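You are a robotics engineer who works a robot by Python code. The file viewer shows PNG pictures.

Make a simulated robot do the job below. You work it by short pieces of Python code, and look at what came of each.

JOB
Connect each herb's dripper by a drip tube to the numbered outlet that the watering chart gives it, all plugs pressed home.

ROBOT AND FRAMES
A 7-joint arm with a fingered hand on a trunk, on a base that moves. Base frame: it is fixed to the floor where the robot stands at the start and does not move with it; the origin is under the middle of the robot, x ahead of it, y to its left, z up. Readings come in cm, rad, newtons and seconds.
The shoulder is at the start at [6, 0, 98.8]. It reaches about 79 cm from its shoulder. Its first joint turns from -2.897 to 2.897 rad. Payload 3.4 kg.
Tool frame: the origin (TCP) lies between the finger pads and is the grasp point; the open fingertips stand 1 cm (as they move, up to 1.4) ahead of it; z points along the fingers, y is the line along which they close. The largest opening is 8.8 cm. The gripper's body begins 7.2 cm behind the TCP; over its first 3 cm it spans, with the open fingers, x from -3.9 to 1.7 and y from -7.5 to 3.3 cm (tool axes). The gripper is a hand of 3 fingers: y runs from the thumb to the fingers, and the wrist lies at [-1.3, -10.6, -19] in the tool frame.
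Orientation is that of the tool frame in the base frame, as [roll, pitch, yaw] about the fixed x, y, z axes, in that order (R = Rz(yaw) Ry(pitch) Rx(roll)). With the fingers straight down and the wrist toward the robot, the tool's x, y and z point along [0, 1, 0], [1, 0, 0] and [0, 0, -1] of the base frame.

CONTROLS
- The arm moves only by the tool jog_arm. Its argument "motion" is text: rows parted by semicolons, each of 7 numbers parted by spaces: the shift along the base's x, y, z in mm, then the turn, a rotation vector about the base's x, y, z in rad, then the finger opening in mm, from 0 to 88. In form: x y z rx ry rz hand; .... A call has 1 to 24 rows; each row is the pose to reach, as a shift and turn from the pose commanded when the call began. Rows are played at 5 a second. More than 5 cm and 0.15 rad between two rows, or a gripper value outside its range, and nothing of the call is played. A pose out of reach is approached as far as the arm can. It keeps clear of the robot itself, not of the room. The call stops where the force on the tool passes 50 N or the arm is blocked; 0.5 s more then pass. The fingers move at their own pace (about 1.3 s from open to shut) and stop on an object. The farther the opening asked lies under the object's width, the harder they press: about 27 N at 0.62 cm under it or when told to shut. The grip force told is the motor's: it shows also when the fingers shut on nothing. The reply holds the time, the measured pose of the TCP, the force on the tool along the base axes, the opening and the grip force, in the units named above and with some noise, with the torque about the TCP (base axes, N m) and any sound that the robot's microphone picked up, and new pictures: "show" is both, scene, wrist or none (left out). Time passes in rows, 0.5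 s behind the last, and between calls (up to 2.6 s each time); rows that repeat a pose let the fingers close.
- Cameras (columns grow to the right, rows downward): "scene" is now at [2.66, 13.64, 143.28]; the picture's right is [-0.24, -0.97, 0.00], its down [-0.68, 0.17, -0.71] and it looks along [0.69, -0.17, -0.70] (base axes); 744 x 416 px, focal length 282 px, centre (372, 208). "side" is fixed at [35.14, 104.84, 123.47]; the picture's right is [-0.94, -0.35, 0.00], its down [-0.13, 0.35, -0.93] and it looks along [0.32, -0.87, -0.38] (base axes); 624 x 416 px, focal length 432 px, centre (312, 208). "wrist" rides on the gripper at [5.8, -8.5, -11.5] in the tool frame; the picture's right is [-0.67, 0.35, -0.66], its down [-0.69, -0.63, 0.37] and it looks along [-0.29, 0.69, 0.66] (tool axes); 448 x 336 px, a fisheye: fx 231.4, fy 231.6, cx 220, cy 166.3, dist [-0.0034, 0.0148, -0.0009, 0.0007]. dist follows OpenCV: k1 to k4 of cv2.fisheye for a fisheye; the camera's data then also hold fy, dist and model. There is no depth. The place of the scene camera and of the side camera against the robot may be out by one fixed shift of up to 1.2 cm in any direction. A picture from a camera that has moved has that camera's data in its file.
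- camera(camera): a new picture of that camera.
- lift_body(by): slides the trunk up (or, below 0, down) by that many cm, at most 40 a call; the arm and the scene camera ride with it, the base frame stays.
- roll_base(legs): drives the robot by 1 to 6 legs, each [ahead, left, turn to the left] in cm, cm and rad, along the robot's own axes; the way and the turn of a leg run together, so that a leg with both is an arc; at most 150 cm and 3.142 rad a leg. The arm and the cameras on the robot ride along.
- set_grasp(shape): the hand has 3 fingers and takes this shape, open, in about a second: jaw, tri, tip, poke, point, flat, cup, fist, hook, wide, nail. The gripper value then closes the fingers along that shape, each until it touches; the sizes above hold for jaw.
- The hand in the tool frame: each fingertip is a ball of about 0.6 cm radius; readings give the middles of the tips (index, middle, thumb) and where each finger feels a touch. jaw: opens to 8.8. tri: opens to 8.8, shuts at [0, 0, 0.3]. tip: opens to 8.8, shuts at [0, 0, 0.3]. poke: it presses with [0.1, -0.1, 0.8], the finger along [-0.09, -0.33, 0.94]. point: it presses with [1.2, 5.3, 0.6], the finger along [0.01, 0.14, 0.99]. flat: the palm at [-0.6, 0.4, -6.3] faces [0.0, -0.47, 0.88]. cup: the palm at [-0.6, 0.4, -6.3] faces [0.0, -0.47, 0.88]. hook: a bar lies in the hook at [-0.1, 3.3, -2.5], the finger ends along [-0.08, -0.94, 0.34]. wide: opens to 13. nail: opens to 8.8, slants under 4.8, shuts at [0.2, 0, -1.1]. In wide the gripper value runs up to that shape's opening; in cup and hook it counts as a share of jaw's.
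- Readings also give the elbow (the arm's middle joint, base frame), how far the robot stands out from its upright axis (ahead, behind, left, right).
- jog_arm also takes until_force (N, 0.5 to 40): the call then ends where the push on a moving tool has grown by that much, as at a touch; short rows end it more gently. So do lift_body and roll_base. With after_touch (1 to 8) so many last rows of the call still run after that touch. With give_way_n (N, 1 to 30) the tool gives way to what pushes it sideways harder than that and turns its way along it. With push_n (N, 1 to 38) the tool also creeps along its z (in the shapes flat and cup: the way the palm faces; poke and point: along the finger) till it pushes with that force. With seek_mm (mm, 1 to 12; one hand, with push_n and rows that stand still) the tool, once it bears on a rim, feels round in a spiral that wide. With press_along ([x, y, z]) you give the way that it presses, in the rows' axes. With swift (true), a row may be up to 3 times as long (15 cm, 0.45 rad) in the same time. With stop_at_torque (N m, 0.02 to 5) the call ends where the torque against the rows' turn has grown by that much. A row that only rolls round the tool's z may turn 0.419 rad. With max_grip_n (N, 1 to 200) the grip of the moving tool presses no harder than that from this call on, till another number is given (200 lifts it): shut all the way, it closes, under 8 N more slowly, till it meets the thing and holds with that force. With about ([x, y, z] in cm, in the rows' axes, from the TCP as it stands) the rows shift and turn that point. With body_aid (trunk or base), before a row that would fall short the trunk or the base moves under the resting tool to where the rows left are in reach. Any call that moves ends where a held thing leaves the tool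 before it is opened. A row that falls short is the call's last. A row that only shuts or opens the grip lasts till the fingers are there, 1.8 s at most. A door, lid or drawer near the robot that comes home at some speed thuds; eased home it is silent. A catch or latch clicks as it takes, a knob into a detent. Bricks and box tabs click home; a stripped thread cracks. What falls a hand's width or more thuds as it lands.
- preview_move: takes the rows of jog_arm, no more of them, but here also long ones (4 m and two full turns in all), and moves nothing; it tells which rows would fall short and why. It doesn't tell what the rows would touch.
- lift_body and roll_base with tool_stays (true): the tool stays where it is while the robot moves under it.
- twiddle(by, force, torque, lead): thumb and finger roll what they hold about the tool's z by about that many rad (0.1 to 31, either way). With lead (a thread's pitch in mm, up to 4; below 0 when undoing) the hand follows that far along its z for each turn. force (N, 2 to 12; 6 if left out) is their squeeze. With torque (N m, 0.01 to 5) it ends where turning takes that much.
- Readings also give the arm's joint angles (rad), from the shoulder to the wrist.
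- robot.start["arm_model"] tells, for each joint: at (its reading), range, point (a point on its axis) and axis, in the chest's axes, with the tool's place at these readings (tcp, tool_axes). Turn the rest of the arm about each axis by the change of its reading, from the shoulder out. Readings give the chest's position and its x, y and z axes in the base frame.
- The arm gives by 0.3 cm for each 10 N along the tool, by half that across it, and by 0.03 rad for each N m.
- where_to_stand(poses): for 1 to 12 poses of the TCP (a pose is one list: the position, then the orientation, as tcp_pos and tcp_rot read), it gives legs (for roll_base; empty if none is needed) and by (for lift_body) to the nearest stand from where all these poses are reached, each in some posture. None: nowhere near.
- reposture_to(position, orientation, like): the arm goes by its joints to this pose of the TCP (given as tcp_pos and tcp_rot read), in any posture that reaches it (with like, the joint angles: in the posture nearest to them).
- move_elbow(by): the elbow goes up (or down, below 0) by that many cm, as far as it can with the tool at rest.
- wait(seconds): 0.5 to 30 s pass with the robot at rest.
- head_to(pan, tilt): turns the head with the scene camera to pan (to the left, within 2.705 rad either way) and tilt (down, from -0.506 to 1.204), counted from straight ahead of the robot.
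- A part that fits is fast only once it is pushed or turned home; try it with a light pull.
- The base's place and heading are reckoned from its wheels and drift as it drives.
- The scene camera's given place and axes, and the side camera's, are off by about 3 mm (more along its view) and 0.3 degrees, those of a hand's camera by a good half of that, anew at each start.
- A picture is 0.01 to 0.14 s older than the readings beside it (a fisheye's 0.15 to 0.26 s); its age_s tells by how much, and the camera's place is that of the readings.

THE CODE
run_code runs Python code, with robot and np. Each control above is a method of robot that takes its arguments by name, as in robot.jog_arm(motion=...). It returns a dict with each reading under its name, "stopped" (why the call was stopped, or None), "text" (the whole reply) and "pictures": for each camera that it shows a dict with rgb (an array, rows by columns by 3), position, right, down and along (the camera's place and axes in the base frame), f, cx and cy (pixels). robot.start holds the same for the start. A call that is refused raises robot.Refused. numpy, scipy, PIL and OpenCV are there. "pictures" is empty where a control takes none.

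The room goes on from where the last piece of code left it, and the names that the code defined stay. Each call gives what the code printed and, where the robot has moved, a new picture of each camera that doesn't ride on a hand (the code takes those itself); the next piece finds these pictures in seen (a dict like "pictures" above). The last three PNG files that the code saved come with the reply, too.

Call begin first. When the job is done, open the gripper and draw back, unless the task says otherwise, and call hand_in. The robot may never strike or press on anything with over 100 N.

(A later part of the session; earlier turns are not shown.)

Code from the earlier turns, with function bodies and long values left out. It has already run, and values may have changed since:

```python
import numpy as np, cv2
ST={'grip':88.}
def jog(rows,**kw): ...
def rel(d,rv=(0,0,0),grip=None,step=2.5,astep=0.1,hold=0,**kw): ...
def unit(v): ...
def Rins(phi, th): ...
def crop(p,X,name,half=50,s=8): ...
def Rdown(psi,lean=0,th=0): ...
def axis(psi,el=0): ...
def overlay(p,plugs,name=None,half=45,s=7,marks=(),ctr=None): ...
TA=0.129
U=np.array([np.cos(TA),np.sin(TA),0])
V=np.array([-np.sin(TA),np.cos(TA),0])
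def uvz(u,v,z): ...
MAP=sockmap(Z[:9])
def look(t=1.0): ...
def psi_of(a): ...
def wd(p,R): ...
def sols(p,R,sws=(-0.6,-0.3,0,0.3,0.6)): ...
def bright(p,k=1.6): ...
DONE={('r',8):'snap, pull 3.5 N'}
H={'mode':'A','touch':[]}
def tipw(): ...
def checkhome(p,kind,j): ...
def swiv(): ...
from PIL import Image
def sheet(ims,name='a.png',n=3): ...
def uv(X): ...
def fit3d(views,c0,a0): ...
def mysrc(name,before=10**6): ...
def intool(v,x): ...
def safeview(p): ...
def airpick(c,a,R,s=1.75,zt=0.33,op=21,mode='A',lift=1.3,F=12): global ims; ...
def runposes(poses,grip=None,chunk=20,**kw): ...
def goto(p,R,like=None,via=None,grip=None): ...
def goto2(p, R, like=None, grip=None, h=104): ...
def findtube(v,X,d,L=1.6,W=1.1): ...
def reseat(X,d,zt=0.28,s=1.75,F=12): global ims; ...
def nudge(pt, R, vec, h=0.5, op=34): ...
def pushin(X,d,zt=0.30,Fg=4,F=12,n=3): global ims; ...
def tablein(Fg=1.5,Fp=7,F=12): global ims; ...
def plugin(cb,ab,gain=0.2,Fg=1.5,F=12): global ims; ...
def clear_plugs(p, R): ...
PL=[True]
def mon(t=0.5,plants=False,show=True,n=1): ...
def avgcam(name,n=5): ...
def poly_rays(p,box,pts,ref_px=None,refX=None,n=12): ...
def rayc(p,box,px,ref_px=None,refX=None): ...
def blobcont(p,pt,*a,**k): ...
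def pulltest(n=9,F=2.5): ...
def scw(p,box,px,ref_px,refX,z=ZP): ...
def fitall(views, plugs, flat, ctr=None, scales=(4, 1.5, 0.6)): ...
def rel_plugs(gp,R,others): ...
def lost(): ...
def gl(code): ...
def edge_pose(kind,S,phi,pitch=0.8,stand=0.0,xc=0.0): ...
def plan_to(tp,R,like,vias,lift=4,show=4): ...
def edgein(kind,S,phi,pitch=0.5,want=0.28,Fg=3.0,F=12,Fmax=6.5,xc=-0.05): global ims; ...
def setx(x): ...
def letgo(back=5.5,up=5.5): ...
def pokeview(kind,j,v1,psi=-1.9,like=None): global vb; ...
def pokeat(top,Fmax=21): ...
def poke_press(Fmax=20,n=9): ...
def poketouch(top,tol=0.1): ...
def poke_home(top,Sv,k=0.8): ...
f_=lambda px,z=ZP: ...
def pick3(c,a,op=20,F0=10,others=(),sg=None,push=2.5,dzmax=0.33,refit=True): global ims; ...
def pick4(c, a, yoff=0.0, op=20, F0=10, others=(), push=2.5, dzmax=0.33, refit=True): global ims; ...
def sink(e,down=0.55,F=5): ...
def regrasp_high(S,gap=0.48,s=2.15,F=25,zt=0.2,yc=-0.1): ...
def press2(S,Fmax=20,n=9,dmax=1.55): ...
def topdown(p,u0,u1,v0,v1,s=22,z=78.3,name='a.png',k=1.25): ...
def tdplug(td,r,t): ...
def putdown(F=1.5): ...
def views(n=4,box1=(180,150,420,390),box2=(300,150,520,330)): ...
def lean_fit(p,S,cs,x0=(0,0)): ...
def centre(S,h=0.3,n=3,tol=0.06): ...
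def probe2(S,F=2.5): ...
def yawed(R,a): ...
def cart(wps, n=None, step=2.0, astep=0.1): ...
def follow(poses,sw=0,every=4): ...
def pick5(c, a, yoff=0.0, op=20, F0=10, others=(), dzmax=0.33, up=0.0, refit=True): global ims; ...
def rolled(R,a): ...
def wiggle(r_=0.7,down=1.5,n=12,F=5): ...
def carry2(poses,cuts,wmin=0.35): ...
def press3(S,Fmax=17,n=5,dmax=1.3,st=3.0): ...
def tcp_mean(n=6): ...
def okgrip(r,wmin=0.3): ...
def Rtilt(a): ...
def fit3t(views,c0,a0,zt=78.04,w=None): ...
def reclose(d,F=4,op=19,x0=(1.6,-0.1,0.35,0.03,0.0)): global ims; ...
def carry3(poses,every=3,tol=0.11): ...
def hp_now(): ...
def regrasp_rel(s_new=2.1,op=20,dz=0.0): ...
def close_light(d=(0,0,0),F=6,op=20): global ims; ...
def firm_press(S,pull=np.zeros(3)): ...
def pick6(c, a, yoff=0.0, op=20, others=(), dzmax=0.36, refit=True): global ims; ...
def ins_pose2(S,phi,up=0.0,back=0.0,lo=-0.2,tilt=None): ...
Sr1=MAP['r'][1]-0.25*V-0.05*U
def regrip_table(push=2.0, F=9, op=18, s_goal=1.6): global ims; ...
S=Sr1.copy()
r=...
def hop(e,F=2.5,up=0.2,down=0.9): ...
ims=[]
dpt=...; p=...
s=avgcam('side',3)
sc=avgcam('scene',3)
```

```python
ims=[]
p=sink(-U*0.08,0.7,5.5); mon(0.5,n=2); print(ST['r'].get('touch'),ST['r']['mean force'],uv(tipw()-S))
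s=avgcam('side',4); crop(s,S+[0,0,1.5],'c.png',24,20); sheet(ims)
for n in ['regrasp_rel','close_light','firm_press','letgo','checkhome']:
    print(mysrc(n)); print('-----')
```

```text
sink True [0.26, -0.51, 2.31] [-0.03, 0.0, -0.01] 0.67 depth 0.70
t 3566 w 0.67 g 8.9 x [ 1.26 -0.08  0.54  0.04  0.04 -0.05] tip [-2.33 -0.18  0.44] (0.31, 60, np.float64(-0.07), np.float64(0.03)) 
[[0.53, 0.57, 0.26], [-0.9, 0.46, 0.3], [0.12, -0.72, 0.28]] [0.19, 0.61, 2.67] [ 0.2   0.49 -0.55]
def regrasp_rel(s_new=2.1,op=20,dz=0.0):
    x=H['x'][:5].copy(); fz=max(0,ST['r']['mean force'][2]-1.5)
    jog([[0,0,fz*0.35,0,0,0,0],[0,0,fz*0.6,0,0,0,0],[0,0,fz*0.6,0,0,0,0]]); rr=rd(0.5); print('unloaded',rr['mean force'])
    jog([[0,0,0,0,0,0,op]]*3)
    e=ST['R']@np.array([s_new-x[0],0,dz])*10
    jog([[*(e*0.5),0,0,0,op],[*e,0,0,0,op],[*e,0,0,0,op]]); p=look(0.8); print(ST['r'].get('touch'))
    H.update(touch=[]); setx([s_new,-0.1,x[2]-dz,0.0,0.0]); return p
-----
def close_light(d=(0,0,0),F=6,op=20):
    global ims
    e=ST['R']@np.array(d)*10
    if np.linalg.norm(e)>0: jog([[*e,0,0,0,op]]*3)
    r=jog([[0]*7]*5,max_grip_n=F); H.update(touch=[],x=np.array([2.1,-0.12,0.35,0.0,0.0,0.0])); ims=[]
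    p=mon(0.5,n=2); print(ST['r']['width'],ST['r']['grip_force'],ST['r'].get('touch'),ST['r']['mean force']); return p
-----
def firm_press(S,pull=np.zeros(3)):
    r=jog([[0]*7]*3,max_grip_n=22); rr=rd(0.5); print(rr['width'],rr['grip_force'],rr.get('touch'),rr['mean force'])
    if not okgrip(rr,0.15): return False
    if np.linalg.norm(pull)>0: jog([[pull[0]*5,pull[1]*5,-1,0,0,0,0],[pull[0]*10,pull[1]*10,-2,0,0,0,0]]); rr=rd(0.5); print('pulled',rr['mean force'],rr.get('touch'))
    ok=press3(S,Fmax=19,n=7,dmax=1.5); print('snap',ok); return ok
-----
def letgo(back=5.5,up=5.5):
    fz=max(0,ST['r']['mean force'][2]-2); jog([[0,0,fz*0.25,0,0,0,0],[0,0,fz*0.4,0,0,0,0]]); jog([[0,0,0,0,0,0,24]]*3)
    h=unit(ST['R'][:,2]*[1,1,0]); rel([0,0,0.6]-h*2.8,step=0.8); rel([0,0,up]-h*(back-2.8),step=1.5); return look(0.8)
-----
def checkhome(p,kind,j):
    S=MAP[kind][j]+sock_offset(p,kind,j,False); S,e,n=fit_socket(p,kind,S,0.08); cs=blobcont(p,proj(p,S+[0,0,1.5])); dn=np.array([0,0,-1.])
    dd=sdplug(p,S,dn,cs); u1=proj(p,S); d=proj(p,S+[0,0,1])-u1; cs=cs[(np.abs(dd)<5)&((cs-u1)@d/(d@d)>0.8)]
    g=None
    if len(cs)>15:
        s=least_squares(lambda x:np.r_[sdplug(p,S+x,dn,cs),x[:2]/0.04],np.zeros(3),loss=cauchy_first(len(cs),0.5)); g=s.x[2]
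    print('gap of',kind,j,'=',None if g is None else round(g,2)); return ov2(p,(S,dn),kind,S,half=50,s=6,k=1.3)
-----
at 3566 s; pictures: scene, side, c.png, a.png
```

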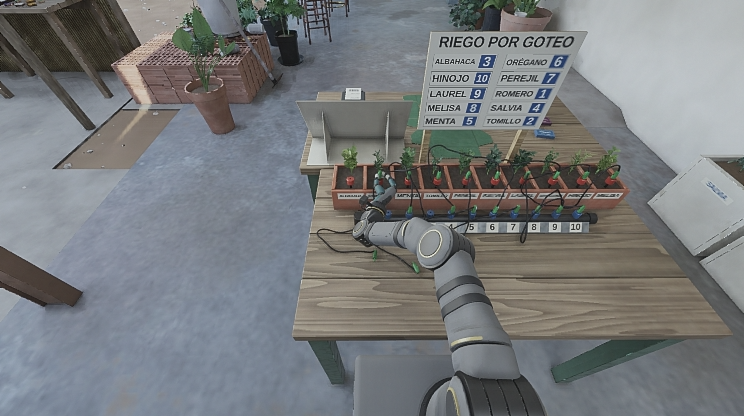

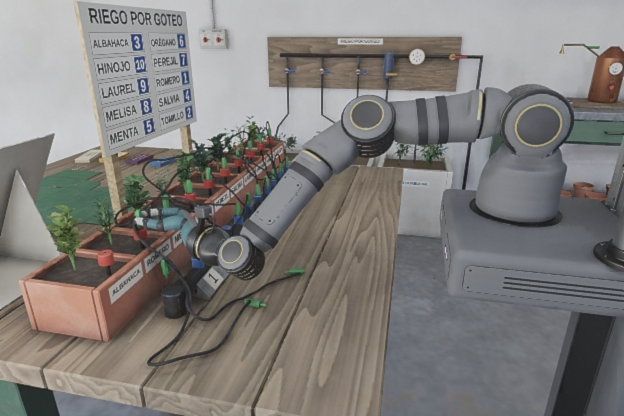

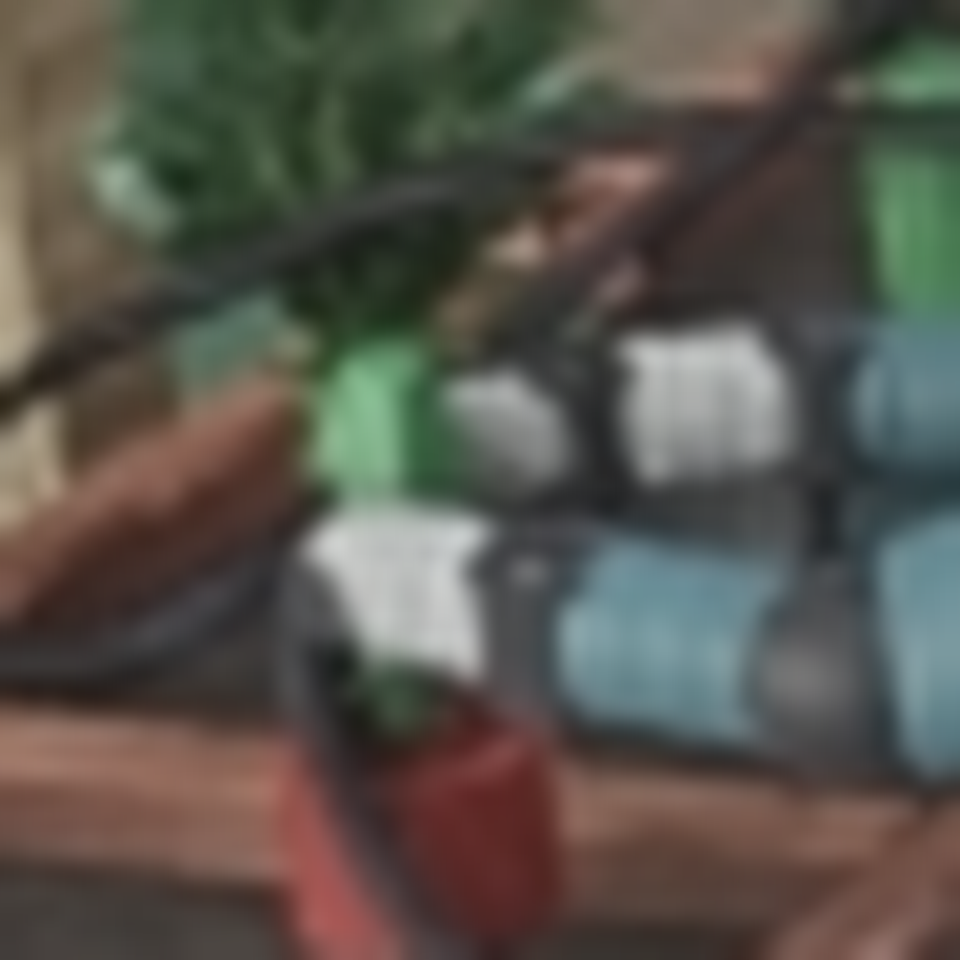

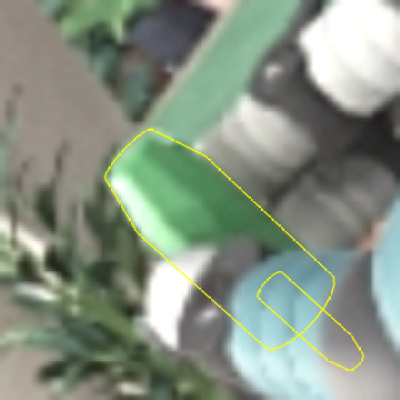

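```python
setx([1.38,-0.09,0.56,0.0,0.09]); print('depth',(S-tipw())[2]); ims=[]
p=wiggle(0.5,3.0,12,5); ims.append(intool(p,H['x'][:5]))
s=avgcam('side',4); crop(s,S+[0,0,1.5],'c.png',24,20); sheet(ims)
for n in ['press3','okgrip']:
    print(mysrc(n)); print('-----')
```

```text
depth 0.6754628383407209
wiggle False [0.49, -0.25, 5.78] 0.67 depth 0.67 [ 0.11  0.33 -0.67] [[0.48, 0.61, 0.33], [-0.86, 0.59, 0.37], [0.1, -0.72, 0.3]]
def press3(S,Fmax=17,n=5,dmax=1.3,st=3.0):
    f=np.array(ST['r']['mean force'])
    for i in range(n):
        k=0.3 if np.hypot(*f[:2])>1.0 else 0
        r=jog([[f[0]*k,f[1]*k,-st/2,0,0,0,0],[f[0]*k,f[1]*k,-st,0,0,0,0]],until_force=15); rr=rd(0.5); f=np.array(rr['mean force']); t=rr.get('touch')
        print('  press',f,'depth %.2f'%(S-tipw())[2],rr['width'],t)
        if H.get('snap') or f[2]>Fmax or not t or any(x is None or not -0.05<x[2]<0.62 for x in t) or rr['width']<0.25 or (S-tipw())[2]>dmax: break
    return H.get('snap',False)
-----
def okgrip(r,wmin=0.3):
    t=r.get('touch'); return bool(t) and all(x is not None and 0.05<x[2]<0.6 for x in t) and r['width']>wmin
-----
at 3570 s; pictures: scene, side, c.png, a.png
```

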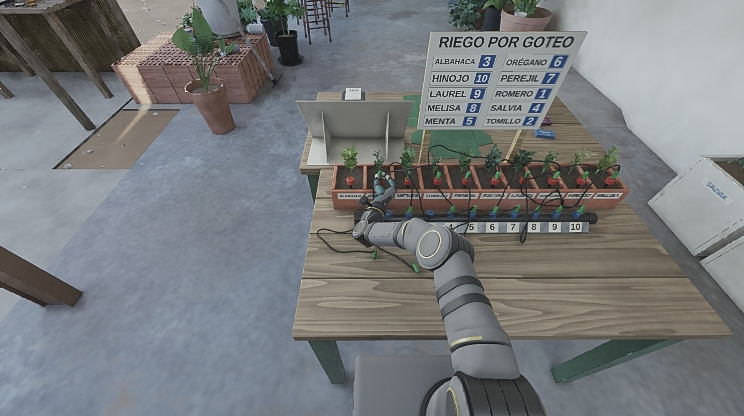

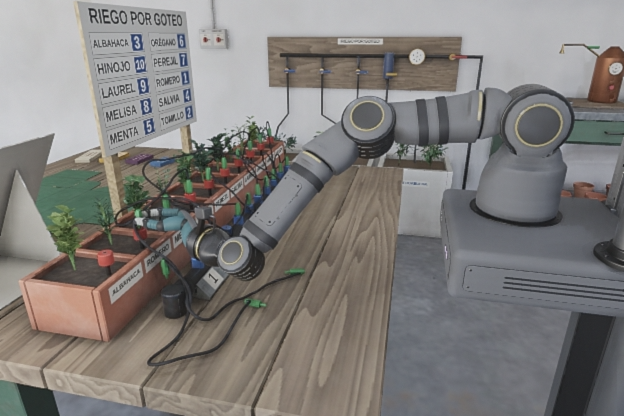

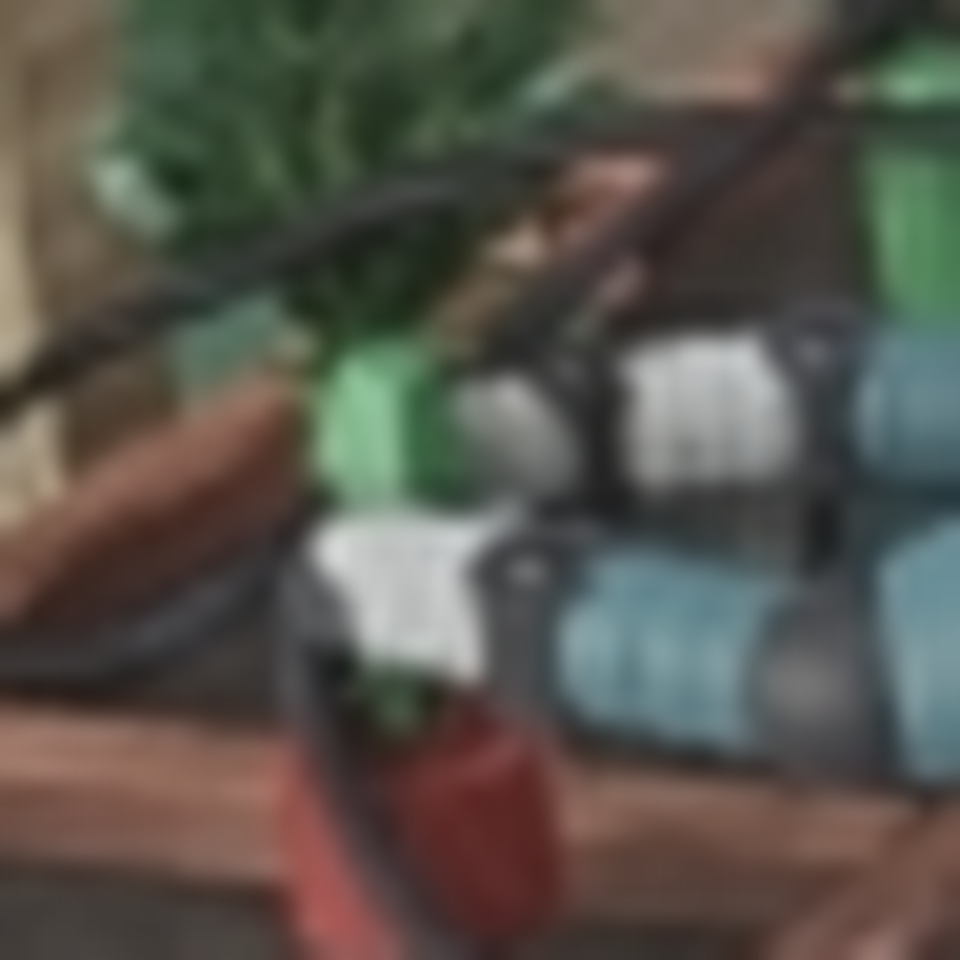

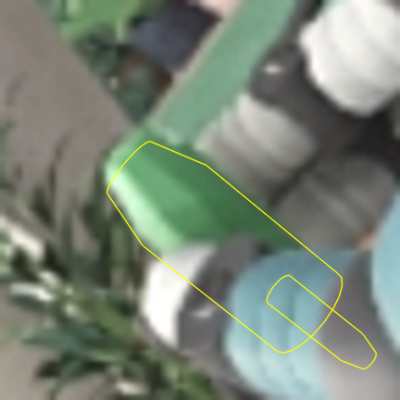

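```python
setx([1.28,-0.09,0.56,0.0,0.09])
p=regrasp_rel(2.05,op=17,dz=0.25)
ims=[intool(p,[2.05,-0.1,0.31,0.0,0.09]),overlay(bright(p,1.3),[],half=70,s=4,ctr=MAP['r'][1]+[0,0,2],marks=[MAP['r'][1]])]
s=avgcam('side',4); crop(s,S+[0,0,1.5],'c.png',24,20); sheet(ims)
```

```text
unloaded [0.5, -0.87, 2.75]
None
at 3574 s; pictures: scene, side, c.png, a.png
```

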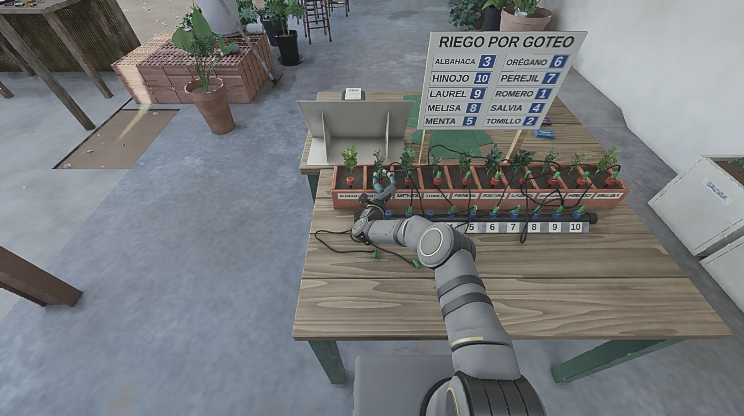

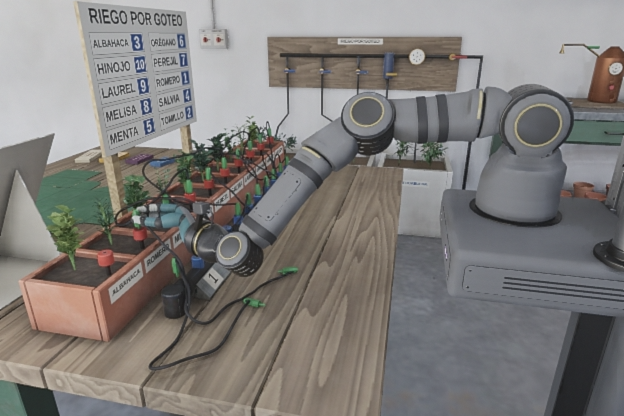

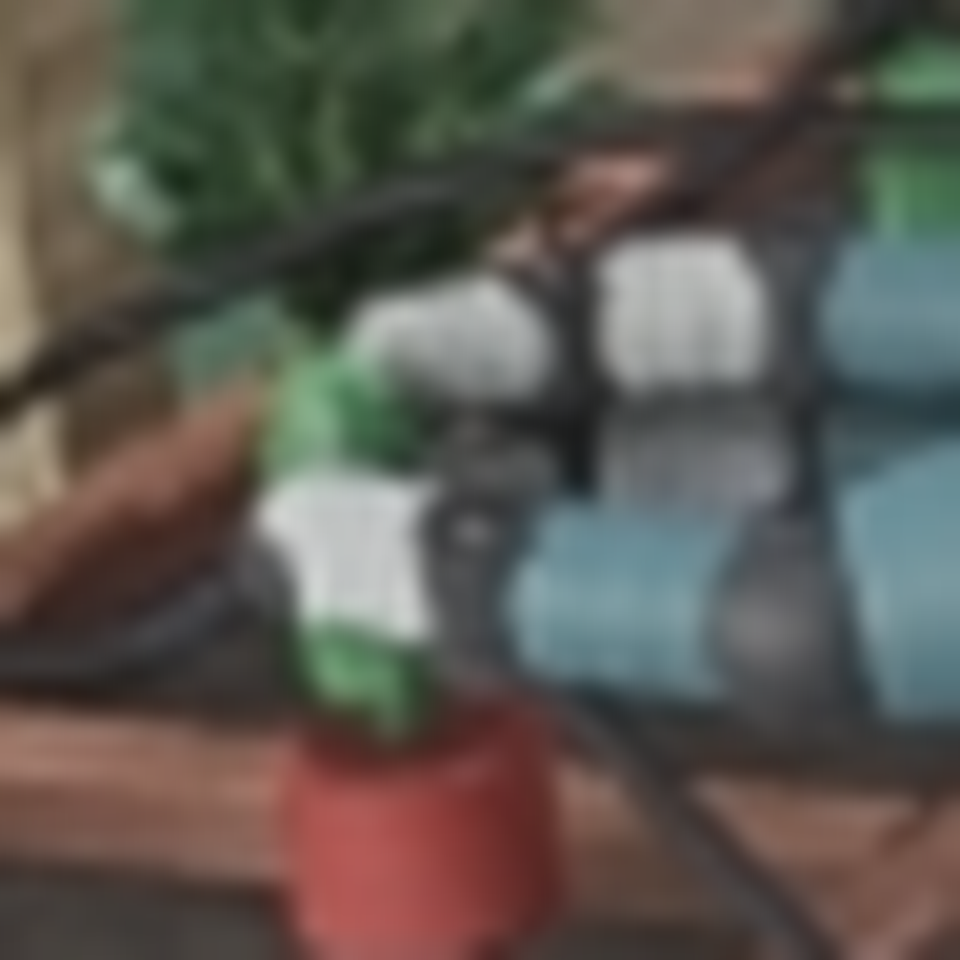

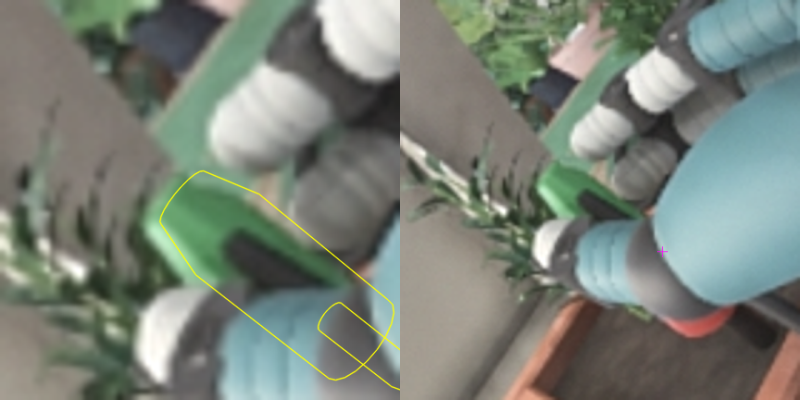

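```python
p=close_light((0.05,-0.03,0.18),F=6,op=17)
ims.append(intool(p,[2.05,-0.1,0.31,0.0,0.12]))
s=avgcam('side',4); crop(s,S+[0,0,1.5],'c.png',24,20); sheet(ims)
```

```text
t 3578 w 0.68 g 6.1 x [ 2.07 -0.04  0.41 -0.01  0.16  0.06] tip [-3.11 -0.02 -0.1 ] (0.33, 67, np.float64(-0.04), np.float64(-0.01)) 
0.68 6.1 [[0.6, 0.53, 0.26], [-0.84, 0.51, 0.4], [-0.03, -0.57, 0.3]] [-0.39, -0.61, 0.43]
at 3578 s; pictures: scene, side, c.png, a.png
```

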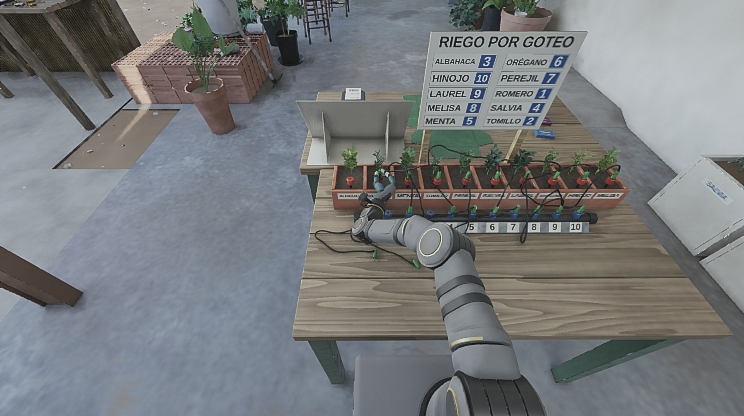

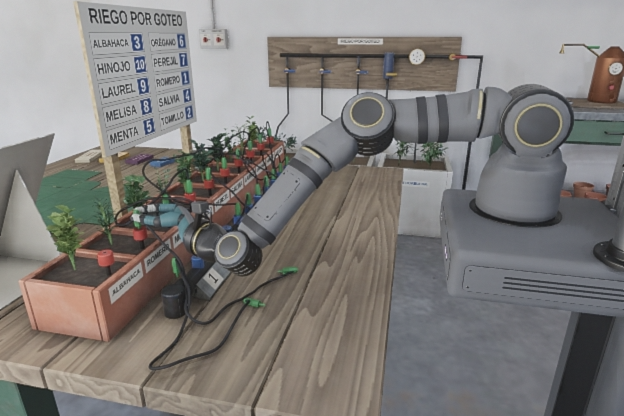

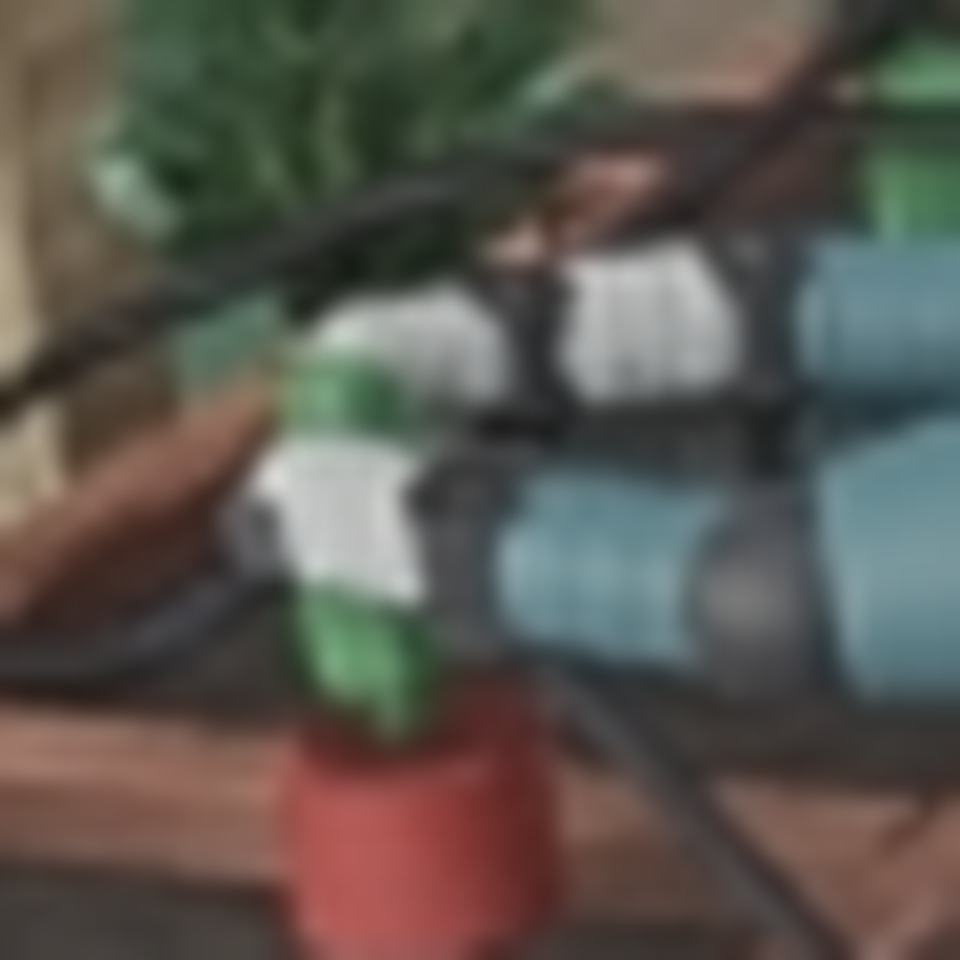

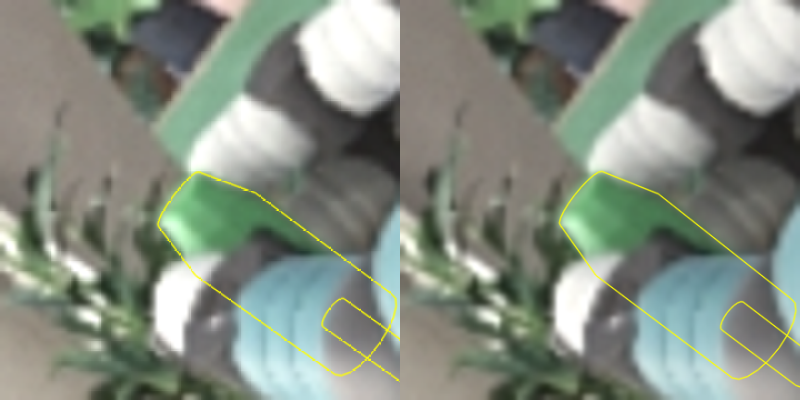

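```python
ims=[]
ok=firm_press(S,pull=-0.15*axis(TA+0.3))
s=avgcam('side',4); crop(s,S+[0,0,1.5],'c.png',24,20); p=look(0.5); sheet([intool(p,H['x'][:5])])
```

```text
0.5 22.1 [[0.5, 0.43, 0.29], [-1.04, 0.5, 0.26], [-0.04, -0.67, 0.19]] [-0.05, -0.49, 2.0]
pulled [1.4, -0.64, 6.23] [[0.51, 0.49, 0.26], [-1.01, 0.53, 0.31], [0.03, -0.6, 0.15]]
  press [ 1.11 -0.81  8.79] depth 0.70 0.49 [[0.55, 0.48, 0.3], [-0.97, 0.45, 0.38], [-0.08, -0.58, 0.23]]
  press [ 1.38 -0.13 11.34] depth 0.72 0.49 [[0.47, 0.45, 0.31], [-0.93, 0.51, 0.34], [0.09, -0.59, 0.26]]
   ** heard snap 3583.8
  press [1.83 0.71 9.54] depth 1.07 0.49 [[0.48, 0.42, 0.34], [-1.04, 0.54, 0.3], [0.03, -0.61, 0.15]]
snap True
at 3585 s; pictures: scene, side, c.png, a.png
```

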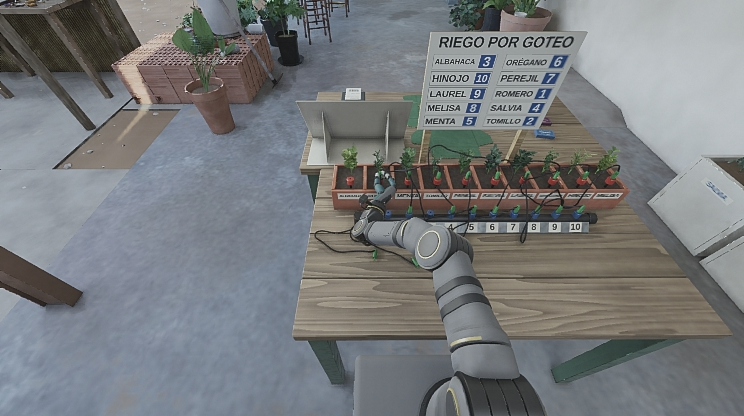

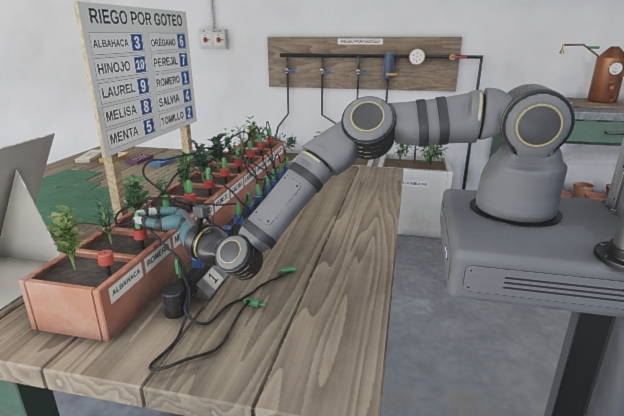

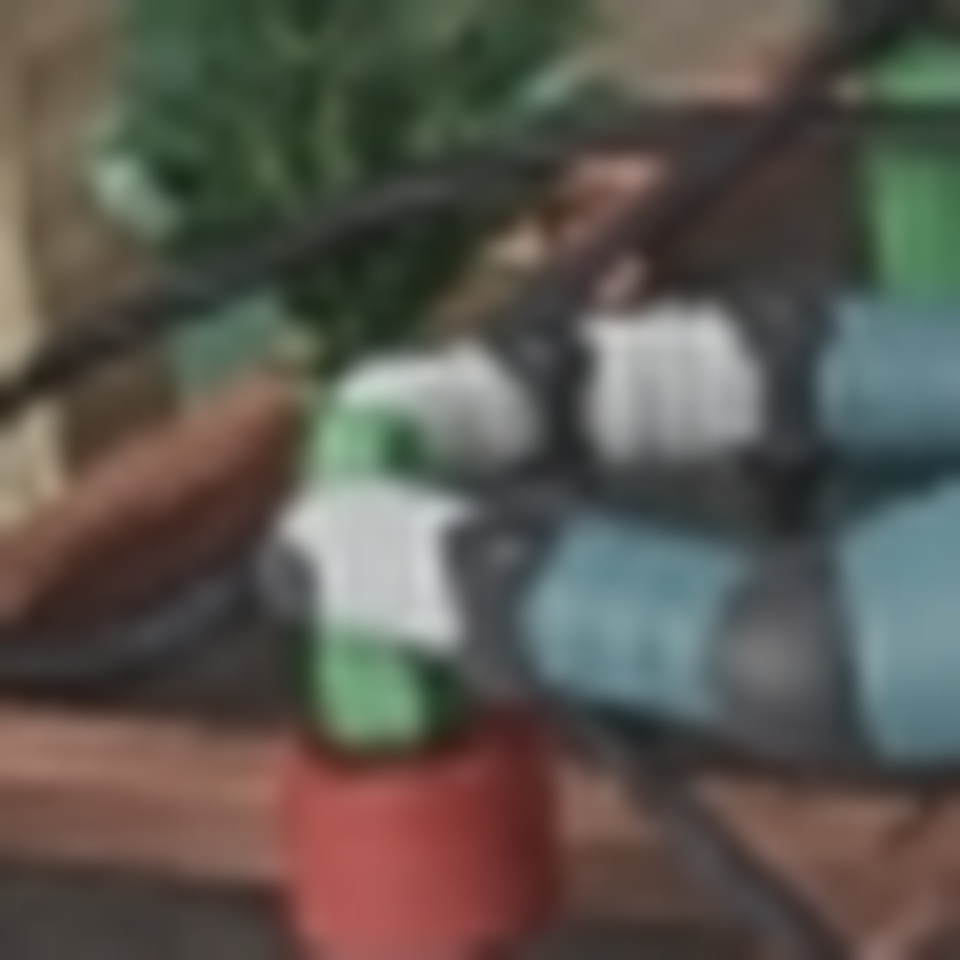

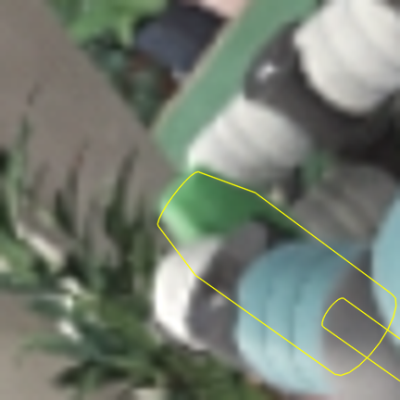

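```python
p=letgo(back=5.5,up=6); im=checkhome(p,'r',1); DONE[('r',1)]=True; PL[0]=False
Image.fromarray(np.asarray(im)).save('a.png')
Image.fromarray(np.asarray(bright(p,1.2)['rgb'])).resize((1120,840),Image.BICUBIC).save('b.png')
s=avgcam('side',4); crop(s,uvz(80,40,82),'c.png',100,5); print(list(DONE.items())[:3])
```

```text
gap of r 1 = 0.1
[(('r', 8), 'snap, pull 3.5 N'), (('b', 9), 'snap, pull -2.5'), (('b', 7), 'snap, pull -2.6, gap -0.04')]
at 3592 s; pictures: scene, side, a.png, b.png, c.png
```

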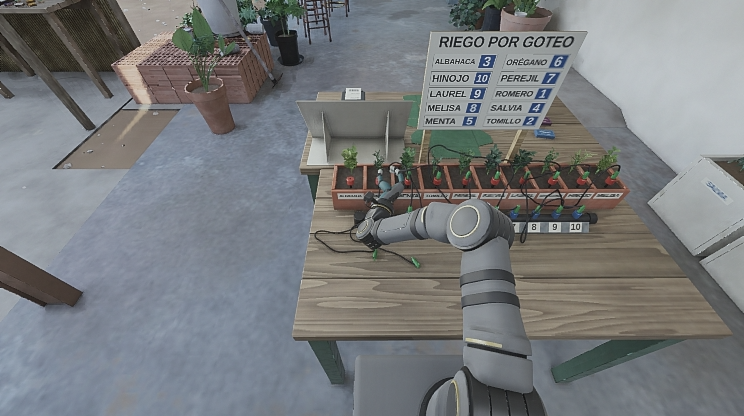

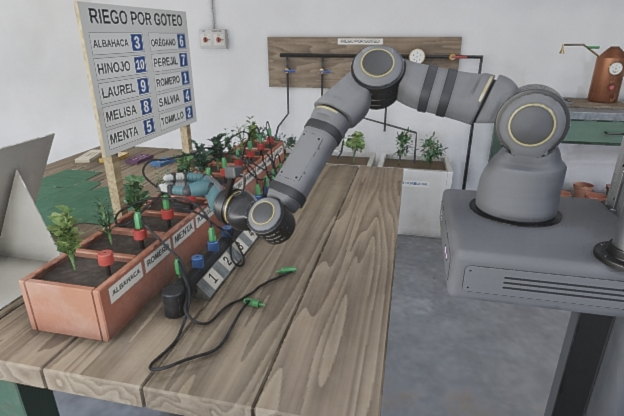

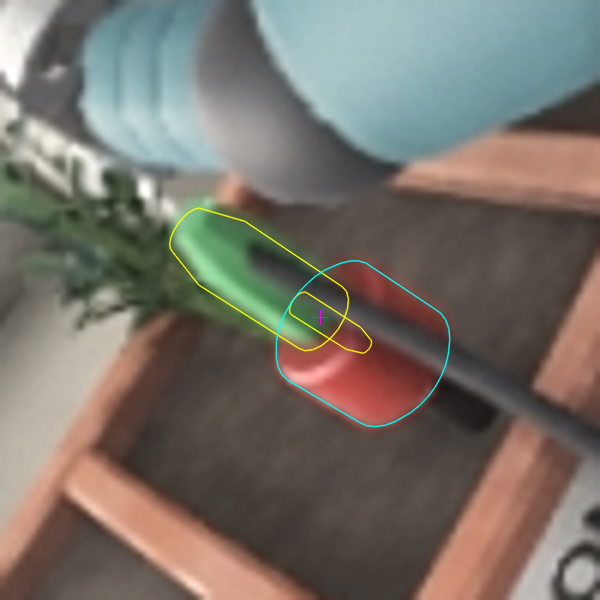

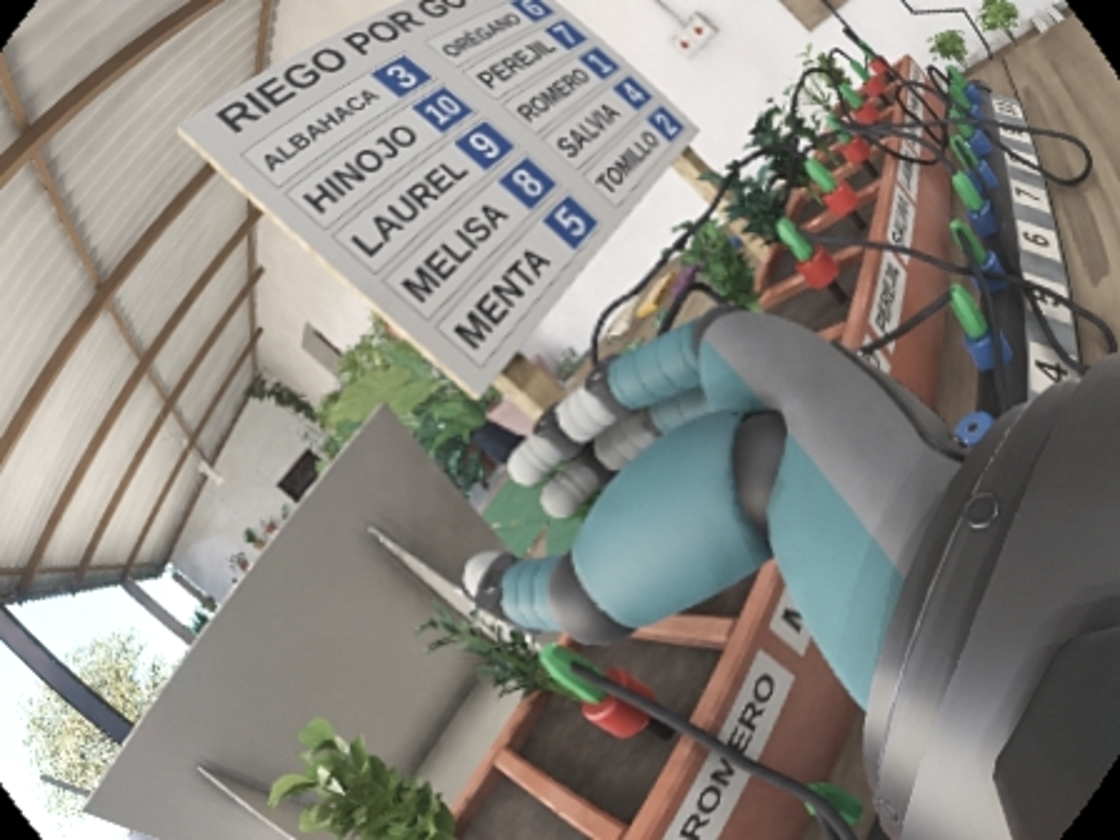

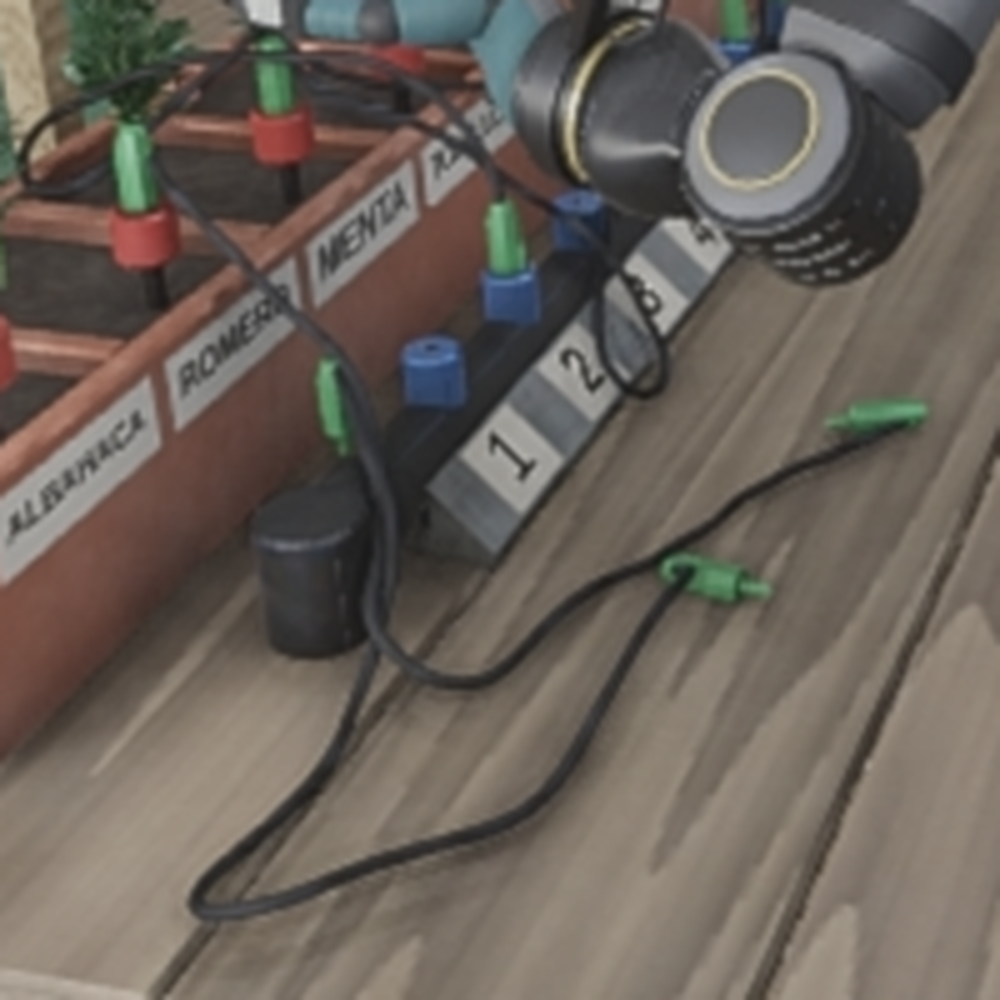

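```python
rel(-U*10+[0,0,2]); 
v1=goto2(uvz(72,31,97),Rdown(-1.9,0.2),like=(0,-0.4,0),grip=22); v1=look(0.8)
td=topdown(v1,62,96,16,62,s=22)
sc=avgcam('scene',5); crop(sc,uvz(78,38,80),'b.png',60,8)
s=avgcam('side',5); crop(s,uvz(85,38,83),'c.png',40,12)
```

```text
joint path: lowest z, farthest u (np.float64(95.7), np.float64(85.3))
q [-0.32  0.33 -0.04  1.92 -0.49  0.61  1.09]
at 3601 s; pictures: scene, side, a.png, b.png, c.png
```

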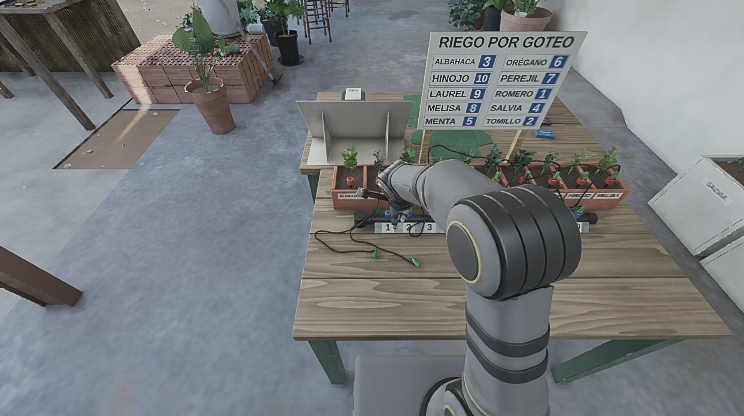

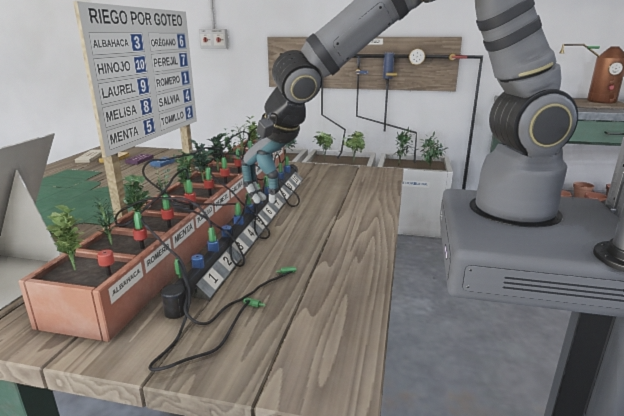

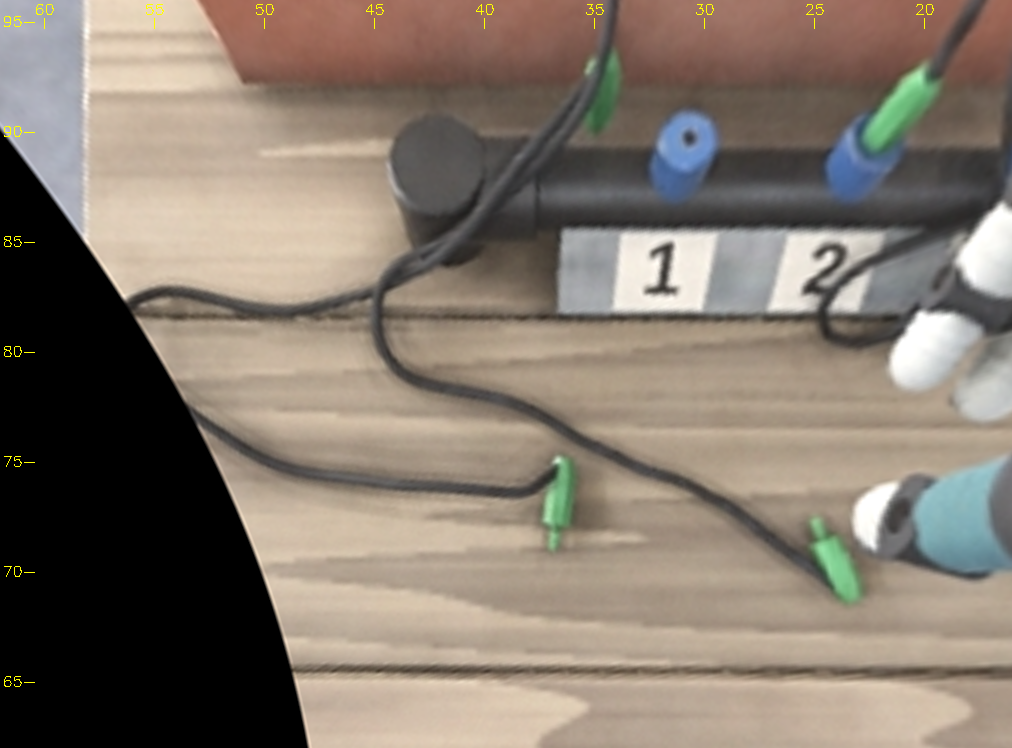

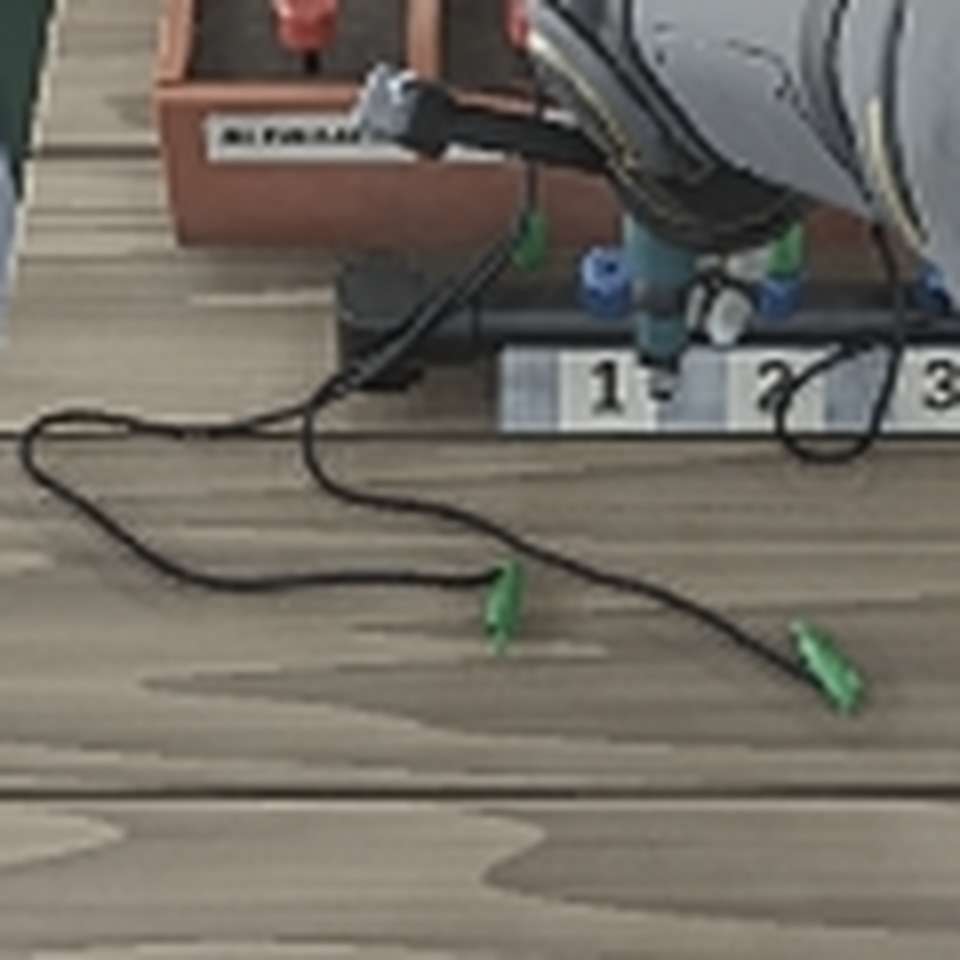

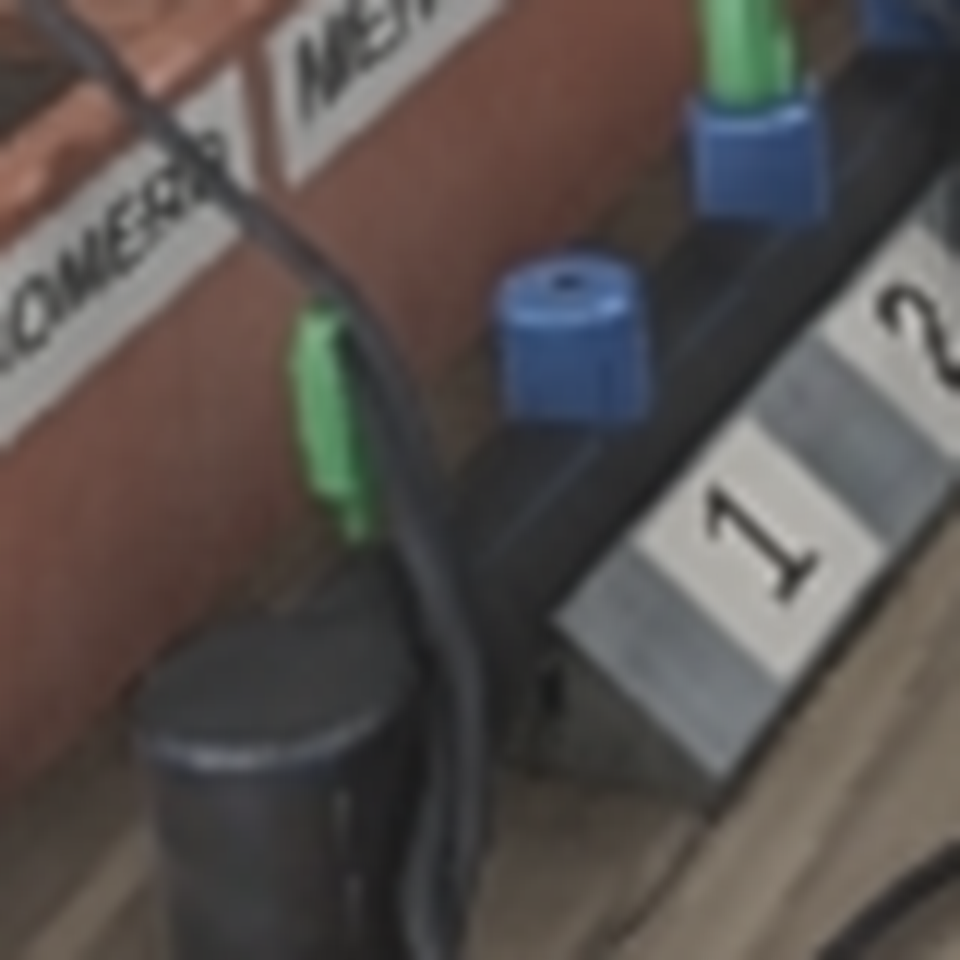

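```python
c,a=tdplug(td,(563,457),(552,549)); print(uv(c),psi_of(a)-TA)
R=Rins(0.45,np.pi/2); hp=uvz(72,37,84.5); S_=[s_ for s_ in sols(hp,R,(0,)) if s_[0][5]<0]; print(S_,wd(hp,R))
v2=goto2(hp,R,like=S_[0][0][4:],grip=22); v2=look(0.8); print(ST['q'],swiv())
c3,a3=fit3d([v1,v2],c,unit(a+[0,0,-0.15])); print(uv(c3),uv(a3))
c4,a4=fit3t([v1,v2],c3,a3)
sheet([overlay(bright(v,1.3),[(c3,a3)],half=h,s=8) for v,h in ((v1,30),(v2,60))],n=3)
s=avgcam('side',5); crop(s,uvz(73,38,79),'c.png',30,14)
```

```text
[72.17 36.79 78.57] -3.260703259551605
[(array([-0.57,  0.89, -0.  ,  1.54,  2.39, -1.04, -0.83]), 0, np.float64(0.46864615359240824))] 45.92126576666668
joint path: lowest z, farthest u (np.float64(102.9), np.float64(91.8))
q [-0.55  0.89  0.02  1.55  2.37 -1.04 -0.82]
[-0.55  0.89  0.02  1.55  2.37 -1.04 -0.82] 0.018227159933604725
fit3d shift [-0.19 -0.06 -0.51 -0.02 -0.17  0.25] med res 0.38
[71.97 36.76 78.06] [-0.99  0.14  0.02]
fit3t [ 0.   -0.02 -0.    0.02  0.25] 0.37 [71.96 36.74 78.03] [-0.99  0.13  0.01]
at 3610 s; pictures: scene, side, a.png, c.png
```

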